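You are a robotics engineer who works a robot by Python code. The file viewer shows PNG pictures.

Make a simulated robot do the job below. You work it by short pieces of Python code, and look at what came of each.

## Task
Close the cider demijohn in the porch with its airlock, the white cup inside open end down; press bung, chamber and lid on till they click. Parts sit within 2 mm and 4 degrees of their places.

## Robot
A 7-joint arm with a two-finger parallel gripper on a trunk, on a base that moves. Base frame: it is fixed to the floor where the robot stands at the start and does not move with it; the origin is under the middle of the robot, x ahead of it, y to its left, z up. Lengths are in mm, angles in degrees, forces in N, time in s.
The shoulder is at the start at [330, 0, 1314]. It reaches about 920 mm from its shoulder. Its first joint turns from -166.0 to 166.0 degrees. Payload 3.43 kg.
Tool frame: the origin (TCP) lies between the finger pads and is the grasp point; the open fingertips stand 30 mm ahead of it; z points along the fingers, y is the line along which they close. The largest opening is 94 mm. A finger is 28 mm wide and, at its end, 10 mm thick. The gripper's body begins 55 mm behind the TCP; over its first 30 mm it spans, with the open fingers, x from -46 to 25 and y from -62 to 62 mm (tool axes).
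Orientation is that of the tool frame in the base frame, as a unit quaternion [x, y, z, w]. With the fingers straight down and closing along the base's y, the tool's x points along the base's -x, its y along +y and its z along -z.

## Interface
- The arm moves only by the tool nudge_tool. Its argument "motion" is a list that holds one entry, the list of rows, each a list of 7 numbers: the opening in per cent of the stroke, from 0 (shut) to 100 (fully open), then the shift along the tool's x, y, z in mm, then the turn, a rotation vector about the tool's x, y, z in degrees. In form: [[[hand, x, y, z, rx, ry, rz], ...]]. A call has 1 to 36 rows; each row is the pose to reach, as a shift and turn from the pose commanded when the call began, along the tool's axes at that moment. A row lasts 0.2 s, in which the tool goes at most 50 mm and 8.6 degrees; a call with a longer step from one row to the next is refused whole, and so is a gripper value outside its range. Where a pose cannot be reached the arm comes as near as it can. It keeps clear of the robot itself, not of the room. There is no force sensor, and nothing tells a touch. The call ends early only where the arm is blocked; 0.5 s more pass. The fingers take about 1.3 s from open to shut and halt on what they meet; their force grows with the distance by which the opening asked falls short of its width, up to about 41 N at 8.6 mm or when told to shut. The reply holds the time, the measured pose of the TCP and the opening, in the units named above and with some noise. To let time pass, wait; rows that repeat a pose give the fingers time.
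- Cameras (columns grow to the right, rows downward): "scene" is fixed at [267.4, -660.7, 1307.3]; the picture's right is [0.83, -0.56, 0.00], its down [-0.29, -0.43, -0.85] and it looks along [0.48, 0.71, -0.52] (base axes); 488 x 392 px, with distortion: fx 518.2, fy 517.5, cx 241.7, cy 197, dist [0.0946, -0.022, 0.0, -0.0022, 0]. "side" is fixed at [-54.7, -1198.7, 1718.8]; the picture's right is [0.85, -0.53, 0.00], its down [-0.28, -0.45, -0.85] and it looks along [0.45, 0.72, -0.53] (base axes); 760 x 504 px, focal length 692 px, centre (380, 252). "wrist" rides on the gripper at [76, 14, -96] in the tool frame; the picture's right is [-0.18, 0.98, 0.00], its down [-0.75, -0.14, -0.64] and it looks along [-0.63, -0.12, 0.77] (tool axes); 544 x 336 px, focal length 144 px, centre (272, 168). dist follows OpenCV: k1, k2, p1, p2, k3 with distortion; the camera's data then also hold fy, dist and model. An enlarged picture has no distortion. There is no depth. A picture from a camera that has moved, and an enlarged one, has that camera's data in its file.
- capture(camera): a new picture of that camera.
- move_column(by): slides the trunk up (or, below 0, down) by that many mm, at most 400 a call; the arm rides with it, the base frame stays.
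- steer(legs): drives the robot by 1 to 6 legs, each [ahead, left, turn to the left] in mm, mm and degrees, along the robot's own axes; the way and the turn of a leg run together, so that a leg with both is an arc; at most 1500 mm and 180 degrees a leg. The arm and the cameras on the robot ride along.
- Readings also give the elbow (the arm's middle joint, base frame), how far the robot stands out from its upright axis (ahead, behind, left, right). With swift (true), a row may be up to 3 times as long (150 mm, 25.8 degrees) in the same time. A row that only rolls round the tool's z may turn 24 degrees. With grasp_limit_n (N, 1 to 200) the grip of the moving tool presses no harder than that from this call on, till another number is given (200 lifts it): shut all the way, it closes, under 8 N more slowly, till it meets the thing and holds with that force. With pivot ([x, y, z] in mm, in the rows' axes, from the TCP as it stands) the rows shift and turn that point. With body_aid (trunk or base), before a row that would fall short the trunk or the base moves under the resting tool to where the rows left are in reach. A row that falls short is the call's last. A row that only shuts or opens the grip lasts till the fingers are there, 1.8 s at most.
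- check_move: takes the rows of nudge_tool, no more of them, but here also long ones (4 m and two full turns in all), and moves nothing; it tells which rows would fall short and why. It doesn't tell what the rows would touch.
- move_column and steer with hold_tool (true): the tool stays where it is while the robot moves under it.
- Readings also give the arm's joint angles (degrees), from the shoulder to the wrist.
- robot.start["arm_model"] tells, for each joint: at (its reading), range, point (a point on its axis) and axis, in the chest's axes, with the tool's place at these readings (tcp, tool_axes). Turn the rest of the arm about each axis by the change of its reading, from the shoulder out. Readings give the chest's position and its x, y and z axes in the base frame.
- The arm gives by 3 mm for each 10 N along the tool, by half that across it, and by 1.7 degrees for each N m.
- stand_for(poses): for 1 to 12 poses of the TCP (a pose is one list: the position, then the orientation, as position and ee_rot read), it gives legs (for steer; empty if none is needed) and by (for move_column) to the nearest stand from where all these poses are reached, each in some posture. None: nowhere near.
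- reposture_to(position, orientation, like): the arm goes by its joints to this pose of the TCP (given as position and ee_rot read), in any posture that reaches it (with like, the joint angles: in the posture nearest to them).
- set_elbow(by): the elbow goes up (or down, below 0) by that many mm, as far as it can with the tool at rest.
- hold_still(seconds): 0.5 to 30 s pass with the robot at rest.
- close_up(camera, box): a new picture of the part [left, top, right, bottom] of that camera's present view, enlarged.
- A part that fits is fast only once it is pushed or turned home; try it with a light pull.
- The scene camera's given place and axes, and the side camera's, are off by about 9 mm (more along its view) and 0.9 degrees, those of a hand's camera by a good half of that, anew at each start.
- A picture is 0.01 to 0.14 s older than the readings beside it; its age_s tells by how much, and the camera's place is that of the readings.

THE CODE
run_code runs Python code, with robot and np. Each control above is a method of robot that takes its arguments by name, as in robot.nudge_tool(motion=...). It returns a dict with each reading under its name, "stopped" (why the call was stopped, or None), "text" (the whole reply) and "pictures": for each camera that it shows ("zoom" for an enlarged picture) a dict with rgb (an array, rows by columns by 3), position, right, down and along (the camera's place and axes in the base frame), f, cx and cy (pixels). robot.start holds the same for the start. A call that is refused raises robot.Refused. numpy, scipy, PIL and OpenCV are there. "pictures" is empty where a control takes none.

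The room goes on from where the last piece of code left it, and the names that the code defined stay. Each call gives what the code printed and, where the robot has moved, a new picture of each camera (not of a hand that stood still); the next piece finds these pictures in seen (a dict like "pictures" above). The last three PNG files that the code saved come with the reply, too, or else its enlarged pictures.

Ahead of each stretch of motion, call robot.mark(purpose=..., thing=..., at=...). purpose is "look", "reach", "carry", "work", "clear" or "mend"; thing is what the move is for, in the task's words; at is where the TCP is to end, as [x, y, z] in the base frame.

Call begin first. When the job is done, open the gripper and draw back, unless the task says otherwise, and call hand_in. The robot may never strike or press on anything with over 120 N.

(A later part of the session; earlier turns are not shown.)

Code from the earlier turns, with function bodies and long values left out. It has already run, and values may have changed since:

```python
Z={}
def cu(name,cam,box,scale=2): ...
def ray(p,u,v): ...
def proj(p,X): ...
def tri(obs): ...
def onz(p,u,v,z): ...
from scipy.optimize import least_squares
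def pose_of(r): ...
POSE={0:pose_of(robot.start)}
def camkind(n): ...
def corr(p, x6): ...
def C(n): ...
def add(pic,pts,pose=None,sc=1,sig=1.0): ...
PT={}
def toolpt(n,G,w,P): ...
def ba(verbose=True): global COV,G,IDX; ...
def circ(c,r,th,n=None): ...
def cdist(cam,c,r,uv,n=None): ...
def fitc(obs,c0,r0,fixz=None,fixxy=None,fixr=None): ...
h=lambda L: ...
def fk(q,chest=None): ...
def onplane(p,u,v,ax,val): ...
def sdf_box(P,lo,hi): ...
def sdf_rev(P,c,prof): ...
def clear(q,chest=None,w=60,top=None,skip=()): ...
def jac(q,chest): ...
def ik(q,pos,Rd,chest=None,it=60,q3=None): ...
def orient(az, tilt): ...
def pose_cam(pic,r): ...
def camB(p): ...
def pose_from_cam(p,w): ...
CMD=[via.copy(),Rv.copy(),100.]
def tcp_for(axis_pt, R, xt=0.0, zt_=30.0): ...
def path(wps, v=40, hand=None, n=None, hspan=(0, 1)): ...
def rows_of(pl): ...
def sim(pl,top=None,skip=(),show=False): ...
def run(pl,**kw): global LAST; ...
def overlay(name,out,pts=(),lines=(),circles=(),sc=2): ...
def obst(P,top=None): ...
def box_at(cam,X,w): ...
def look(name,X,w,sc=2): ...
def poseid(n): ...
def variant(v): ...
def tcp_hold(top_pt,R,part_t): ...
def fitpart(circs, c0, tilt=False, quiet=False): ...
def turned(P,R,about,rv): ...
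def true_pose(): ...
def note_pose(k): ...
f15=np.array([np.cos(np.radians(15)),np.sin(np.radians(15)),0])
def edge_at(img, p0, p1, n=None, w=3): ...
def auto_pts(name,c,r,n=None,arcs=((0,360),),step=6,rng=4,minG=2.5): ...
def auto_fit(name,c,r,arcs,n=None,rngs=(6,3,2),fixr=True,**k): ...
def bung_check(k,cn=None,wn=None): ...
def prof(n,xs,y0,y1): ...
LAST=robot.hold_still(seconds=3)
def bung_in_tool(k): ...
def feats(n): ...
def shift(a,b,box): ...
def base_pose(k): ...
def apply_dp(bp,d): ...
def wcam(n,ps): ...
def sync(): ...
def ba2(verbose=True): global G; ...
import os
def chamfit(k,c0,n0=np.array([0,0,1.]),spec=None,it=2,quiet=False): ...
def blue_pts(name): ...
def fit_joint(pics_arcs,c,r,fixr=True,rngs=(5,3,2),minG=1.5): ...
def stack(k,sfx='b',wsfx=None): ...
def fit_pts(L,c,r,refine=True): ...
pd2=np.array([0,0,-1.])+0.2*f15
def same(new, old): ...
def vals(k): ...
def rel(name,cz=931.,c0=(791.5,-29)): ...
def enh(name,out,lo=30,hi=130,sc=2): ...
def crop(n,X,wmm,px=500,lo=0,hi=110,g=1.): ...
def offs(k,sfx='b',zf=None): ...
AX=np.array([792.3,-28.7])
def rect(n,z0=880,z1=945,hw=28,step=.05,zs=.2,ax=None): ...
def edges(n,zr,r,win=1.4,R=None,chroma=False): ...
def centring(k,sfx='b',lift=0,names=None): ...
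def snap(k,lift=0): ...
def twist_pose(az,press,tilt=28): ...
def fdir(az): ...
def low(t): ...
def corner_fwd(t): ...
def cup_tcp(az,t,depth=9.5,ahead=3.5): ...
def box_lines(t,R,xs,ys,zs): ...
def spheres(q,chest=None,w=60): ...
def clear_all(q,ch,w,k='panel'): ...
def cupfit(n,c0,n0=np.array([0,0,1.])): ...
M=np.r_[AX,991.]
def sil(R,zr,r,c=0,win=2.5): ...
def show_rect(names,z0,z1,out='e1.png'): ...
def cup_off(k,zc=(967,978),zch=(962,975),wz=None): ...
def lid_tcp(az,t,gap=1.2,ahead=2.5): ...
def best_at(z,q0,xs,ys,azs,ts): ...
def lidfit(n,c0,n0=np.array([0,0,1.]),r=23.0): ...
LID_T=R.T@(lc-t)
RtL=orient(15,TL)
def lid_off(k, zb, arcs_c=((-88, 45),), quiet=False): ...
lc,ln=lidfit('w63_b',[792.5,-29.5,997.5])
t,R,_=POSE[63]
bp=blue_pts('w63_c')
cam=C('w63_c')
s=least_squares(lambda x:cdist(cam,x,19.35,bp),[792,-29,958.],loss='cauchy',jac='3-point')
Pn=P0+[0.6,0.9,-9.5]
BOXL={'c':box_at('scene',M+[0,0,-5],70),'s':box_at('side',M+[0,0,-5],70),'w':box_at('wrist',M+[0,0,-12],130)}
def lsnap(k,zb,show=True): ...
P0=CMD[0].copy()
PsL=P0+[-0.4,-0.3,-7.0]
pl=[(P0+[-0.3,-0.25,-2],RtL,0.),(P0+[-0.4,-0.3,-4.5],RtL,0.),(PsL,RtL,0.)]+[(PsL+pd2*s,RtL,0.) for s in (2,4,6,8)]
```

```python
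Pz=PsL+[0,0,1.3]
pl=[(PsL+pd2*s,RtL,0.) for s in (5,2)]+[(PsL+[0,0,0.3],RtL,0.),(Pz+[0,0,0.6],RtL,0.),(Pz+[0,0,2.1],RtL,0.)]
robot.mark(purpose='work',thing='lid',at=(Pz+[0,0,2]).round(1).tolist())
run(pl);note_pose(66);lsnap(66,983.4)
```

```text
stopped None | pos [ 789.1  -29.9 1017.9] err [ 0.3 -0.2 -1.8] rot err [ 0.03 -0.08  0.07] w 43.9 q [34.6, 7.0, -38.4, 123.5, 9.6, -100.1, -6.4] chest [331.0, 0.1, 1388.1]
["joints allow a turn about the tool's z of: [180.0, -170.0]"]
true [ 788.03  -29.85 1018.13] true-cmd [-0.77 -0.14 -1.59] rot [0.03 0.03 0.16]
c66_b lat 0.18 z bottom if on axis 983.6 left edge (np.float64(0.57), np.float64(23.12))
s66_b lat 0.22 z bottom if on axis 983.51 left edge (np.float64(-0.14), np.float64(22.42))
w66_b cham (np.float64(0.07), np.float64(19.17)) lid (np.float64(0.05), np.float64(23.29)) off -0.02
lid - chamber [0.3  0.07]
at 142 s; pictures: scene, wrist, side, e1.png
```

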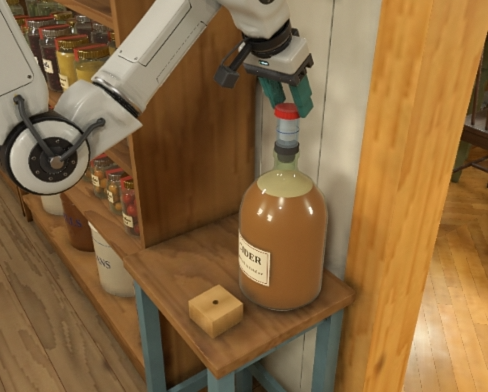

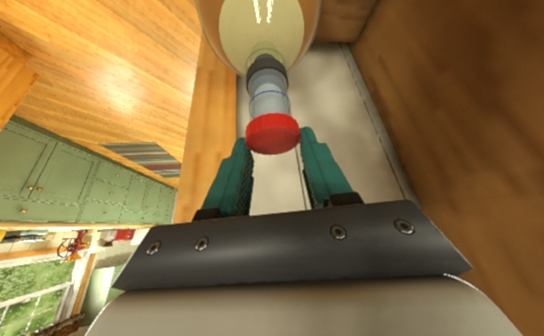

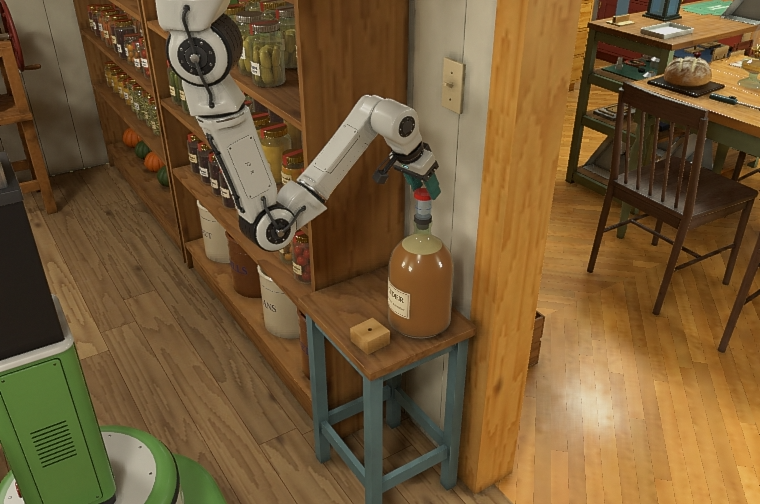

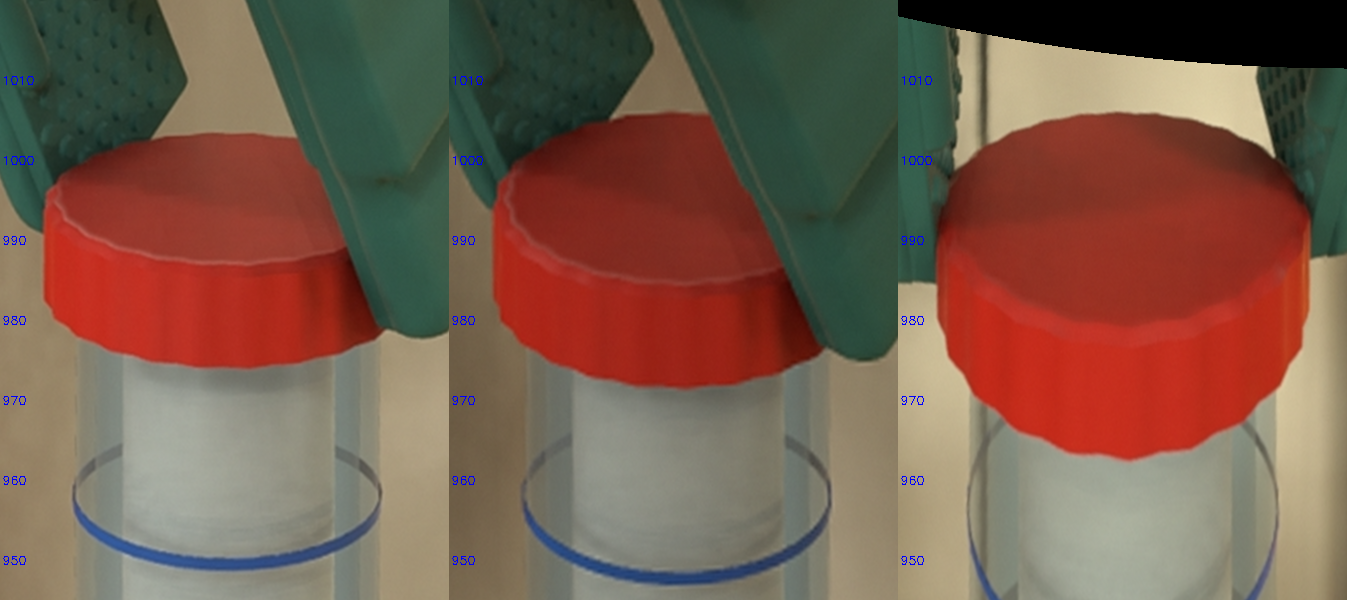

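```python
Pe=Pz-f15*105+[0,0,45]
_c=CMD[0].copy(),CMD[2];CMD[0]=Pz.copy();CMD[2]=62.
plE=path([(Pz-f15*22+[0,0,24],RtL),(Pe,orient(15,32))],v=30,hand=100)
CMD[0],CMD[2]=_c
TOP=996
sim(plE,skip=('cham',))
robot.mark(purpose='clear',thing='lid',at=Pe.round(1).tolist())
run([(Pz,RtL,0.),(Pz,RtL,62.)]+plE);note_pose(67)
look('c67_b',M+[0,0,-42],85);look('s67_b',M+[0,0,-42],100);look('w67_b',M+[0,0,-40],160);sync()
os.remove('s67_b.png')
for n in ['c67_b','s67_b','w67_b']:
    R_=rect(n,895,1010);a=sil(R_,(964,970),19.05,win=2.5)
    print(n,R_[3].round(2),'rim',sil(R_,(910,916),23.1,c=a[0],win=1.),'flange',sil(R_,(923,929),21,c=a[0],win=1.),'chamber',a,'cup low',sil(R_,(945,951),13.2,c=a[0],win=1.5),'cup high',sil(R_,(964,970),13.2,c=a[0],win=1.5),'lid',sil(R_,(985,992),23.2,c=a[0],win=1.5))
show_rect(['c67_b','s67_b','w67_b'],885,1012)
```

```text
6 rows; end q [  40.   -5.  -34.  144.   10. -110.  -16.] {'panel': (171, 'wrist', 0), 'wall': (109, 'fing', 0), 'demi': (22, 'fing', 0), 'table': (377, 'elbow', 0)}
every row is in reach
stopped None | pos [ 686.7  -56.5 1062.2] err [-0.7  0.4 -0.4] rot err [ 0.01  0.03 -0.05] w 91.8 q [38.7, -4.4, -32.7, 144.4, 9.7, -110.4, -16.0] chest [330.7, 0.2, 1388.4]
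["joints allow a turn about the tool's z of: [190.0, -150.0]"]
true [ 684.2   -56.71 1061.67] true-cmd [-3.17  0.17 -0.95] rot [0.16 0.11 0.13]
c67_b (392, 488, 3) 2981.7 -19.0 557.5
s67_b (504, 760, 3) 5208.2 56.5 571.7
w67_b (336, 544, 3) 489.2 258.4 308.8
c67_b [ 0.77 -0.64] rim (np.float64(0.22), np.float64(23.06)) flange (np.float64(0.26), np.float64(20.97)) chamber (np.float64(0.34), np.float64(18.99)) cup low (np.float64(0.46), np.float64(13.28)) cup high (np.float64(0.46), np.float64(13.25)) lid (np.float64(0.68), np.float64(22.46))
s67_b [ 0.81 -0.58] rim (np.float64(0.31), np.float64(23.14)) flange (np.float64(0.36), np.float64(21.02)) chamber (np.float64(0.44), np.float64(19.05)) cup low (np.float64(0.28), np.float64(12.94)) cup high (np.float64(0.61), np.float64(13.22)) lid (np.float64(-0.63), np.float64(23.69))
w67_b [ 0.21 -0.98] rim (np.float64(0.53), np.float64(22.97)) flange (np.float64(0.42), np.float64(20.97)) chamber (np.float64(-0.32), np.float64(19.88)) cup low (np.float64(0.04), np.float64(13.56)) cup high (np.float64(0.59), np.float64(13.05)) lid (np.float64(0.52), np.float64(22.83))
at 145 s; pictures: scene, wrist, side, c67_b.png, w67_b.png, e1.png
```

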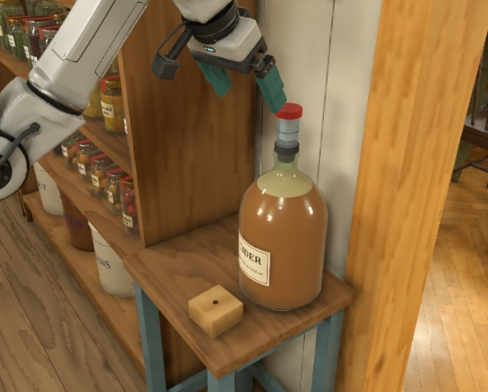

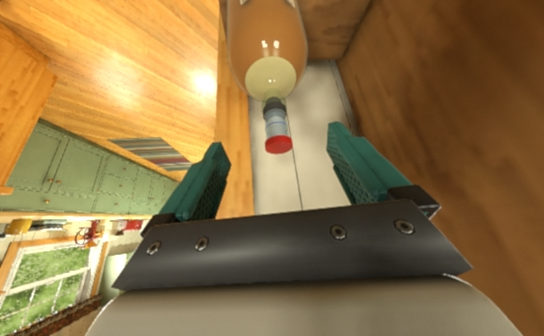

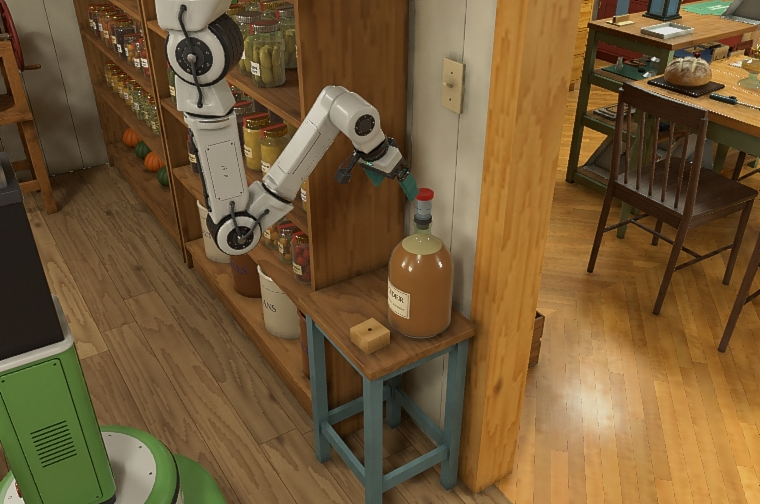

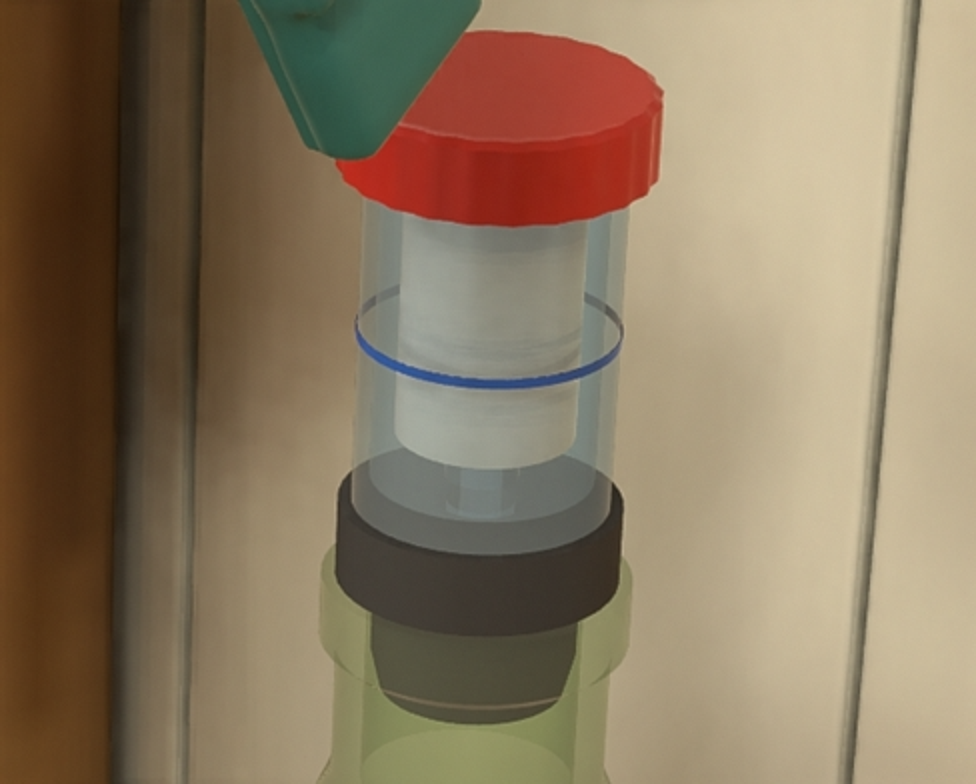

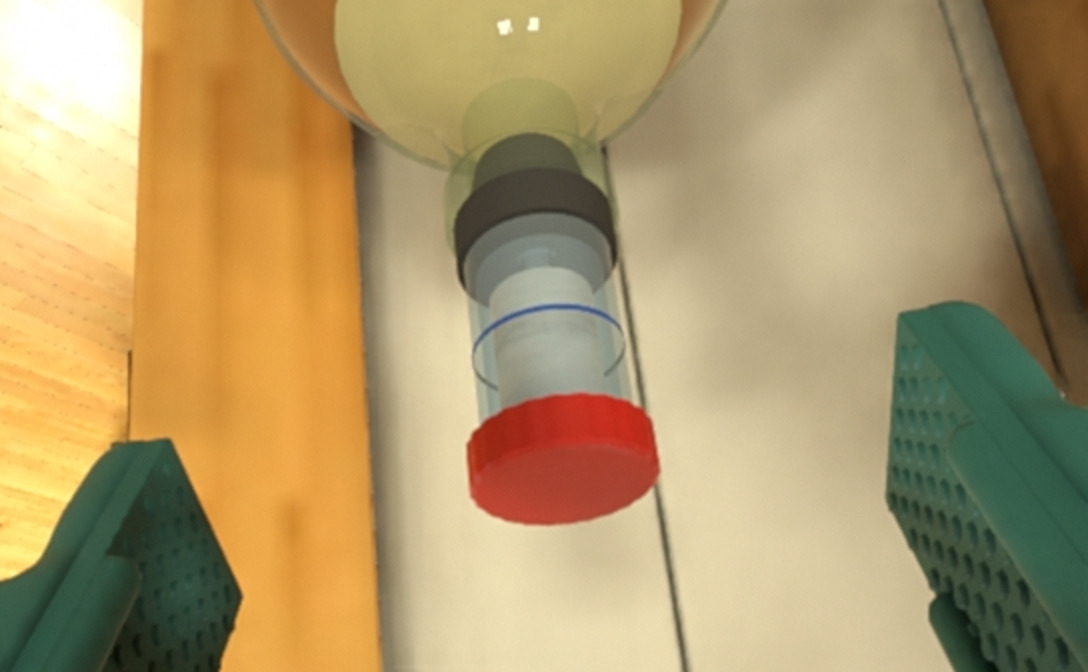

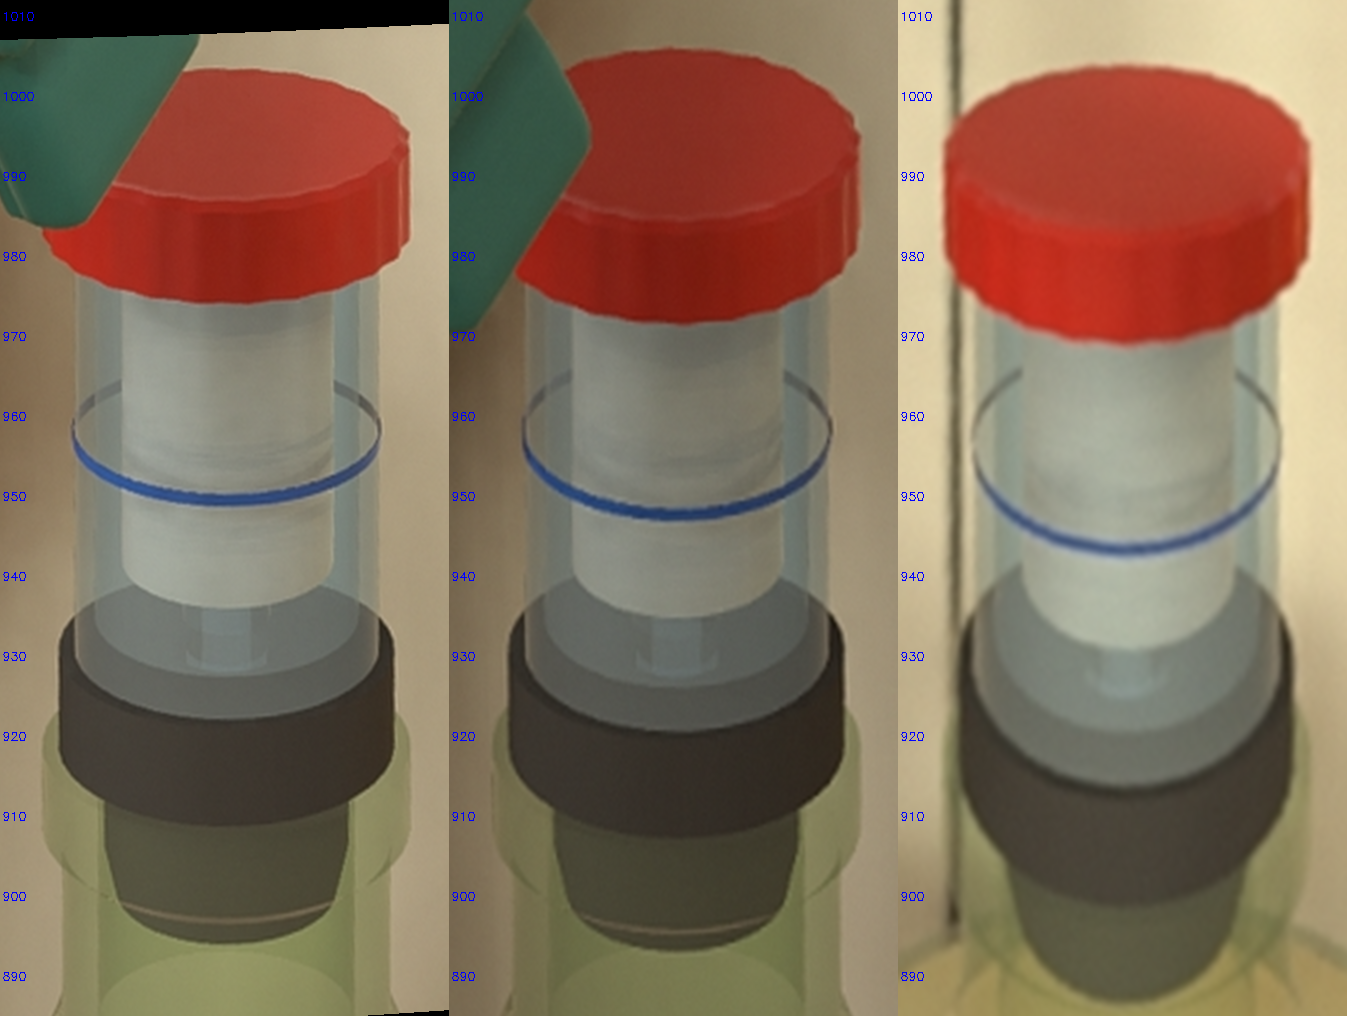

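```python
look('c67_t',[720,-20,700],170)
overlay('c67_t','o1',pts=[PT[n] for n in PT if n.startswith('blk') or n.startswith('lab')])
os.remove('c67_t.png')
q=np.array(LAST['joint angles']);print(clear(q,np.array(LAST['chest position']),94,skip=('cham',)))
r=robot.capture(camera='wrist');print(r['width'] if 'width' in r else r['text'])
```

```text
c67_t (392, 488, 3) 1490.8 225.6 3.9
{'panel': (201, 'wrist'), 'wall': (202, 'fing'), 'demi': (107, 'fing'), 'table': (397, 'elbow')}
taken
at 145 s; pictures: o1.png
```

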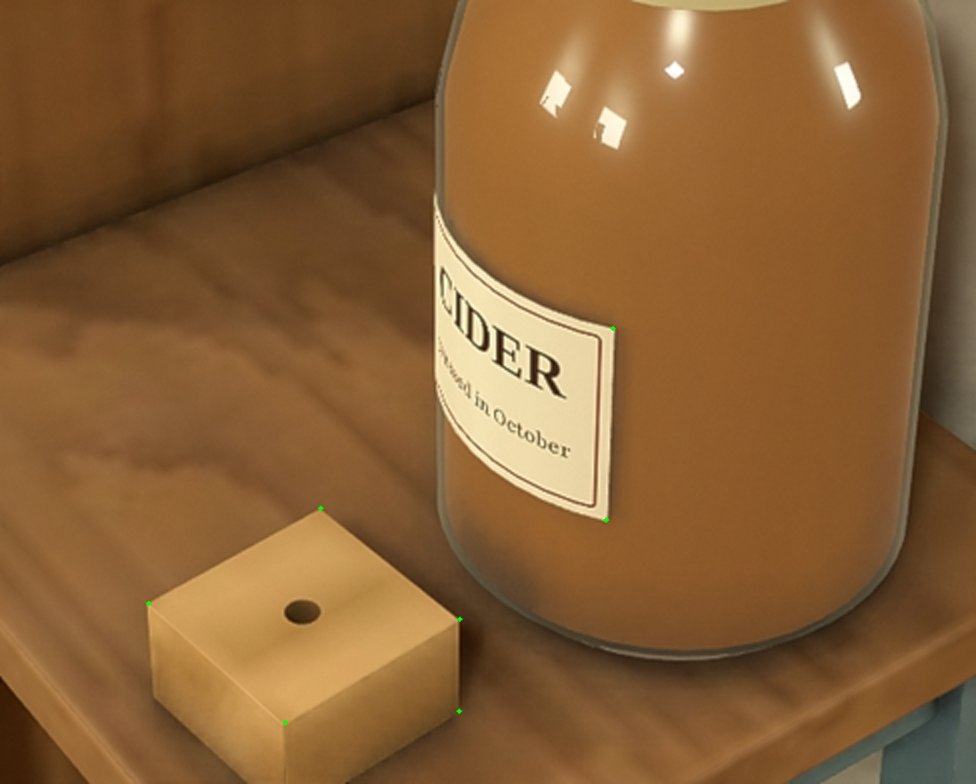

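Request:
hand_in()

```text
Handed in.
```

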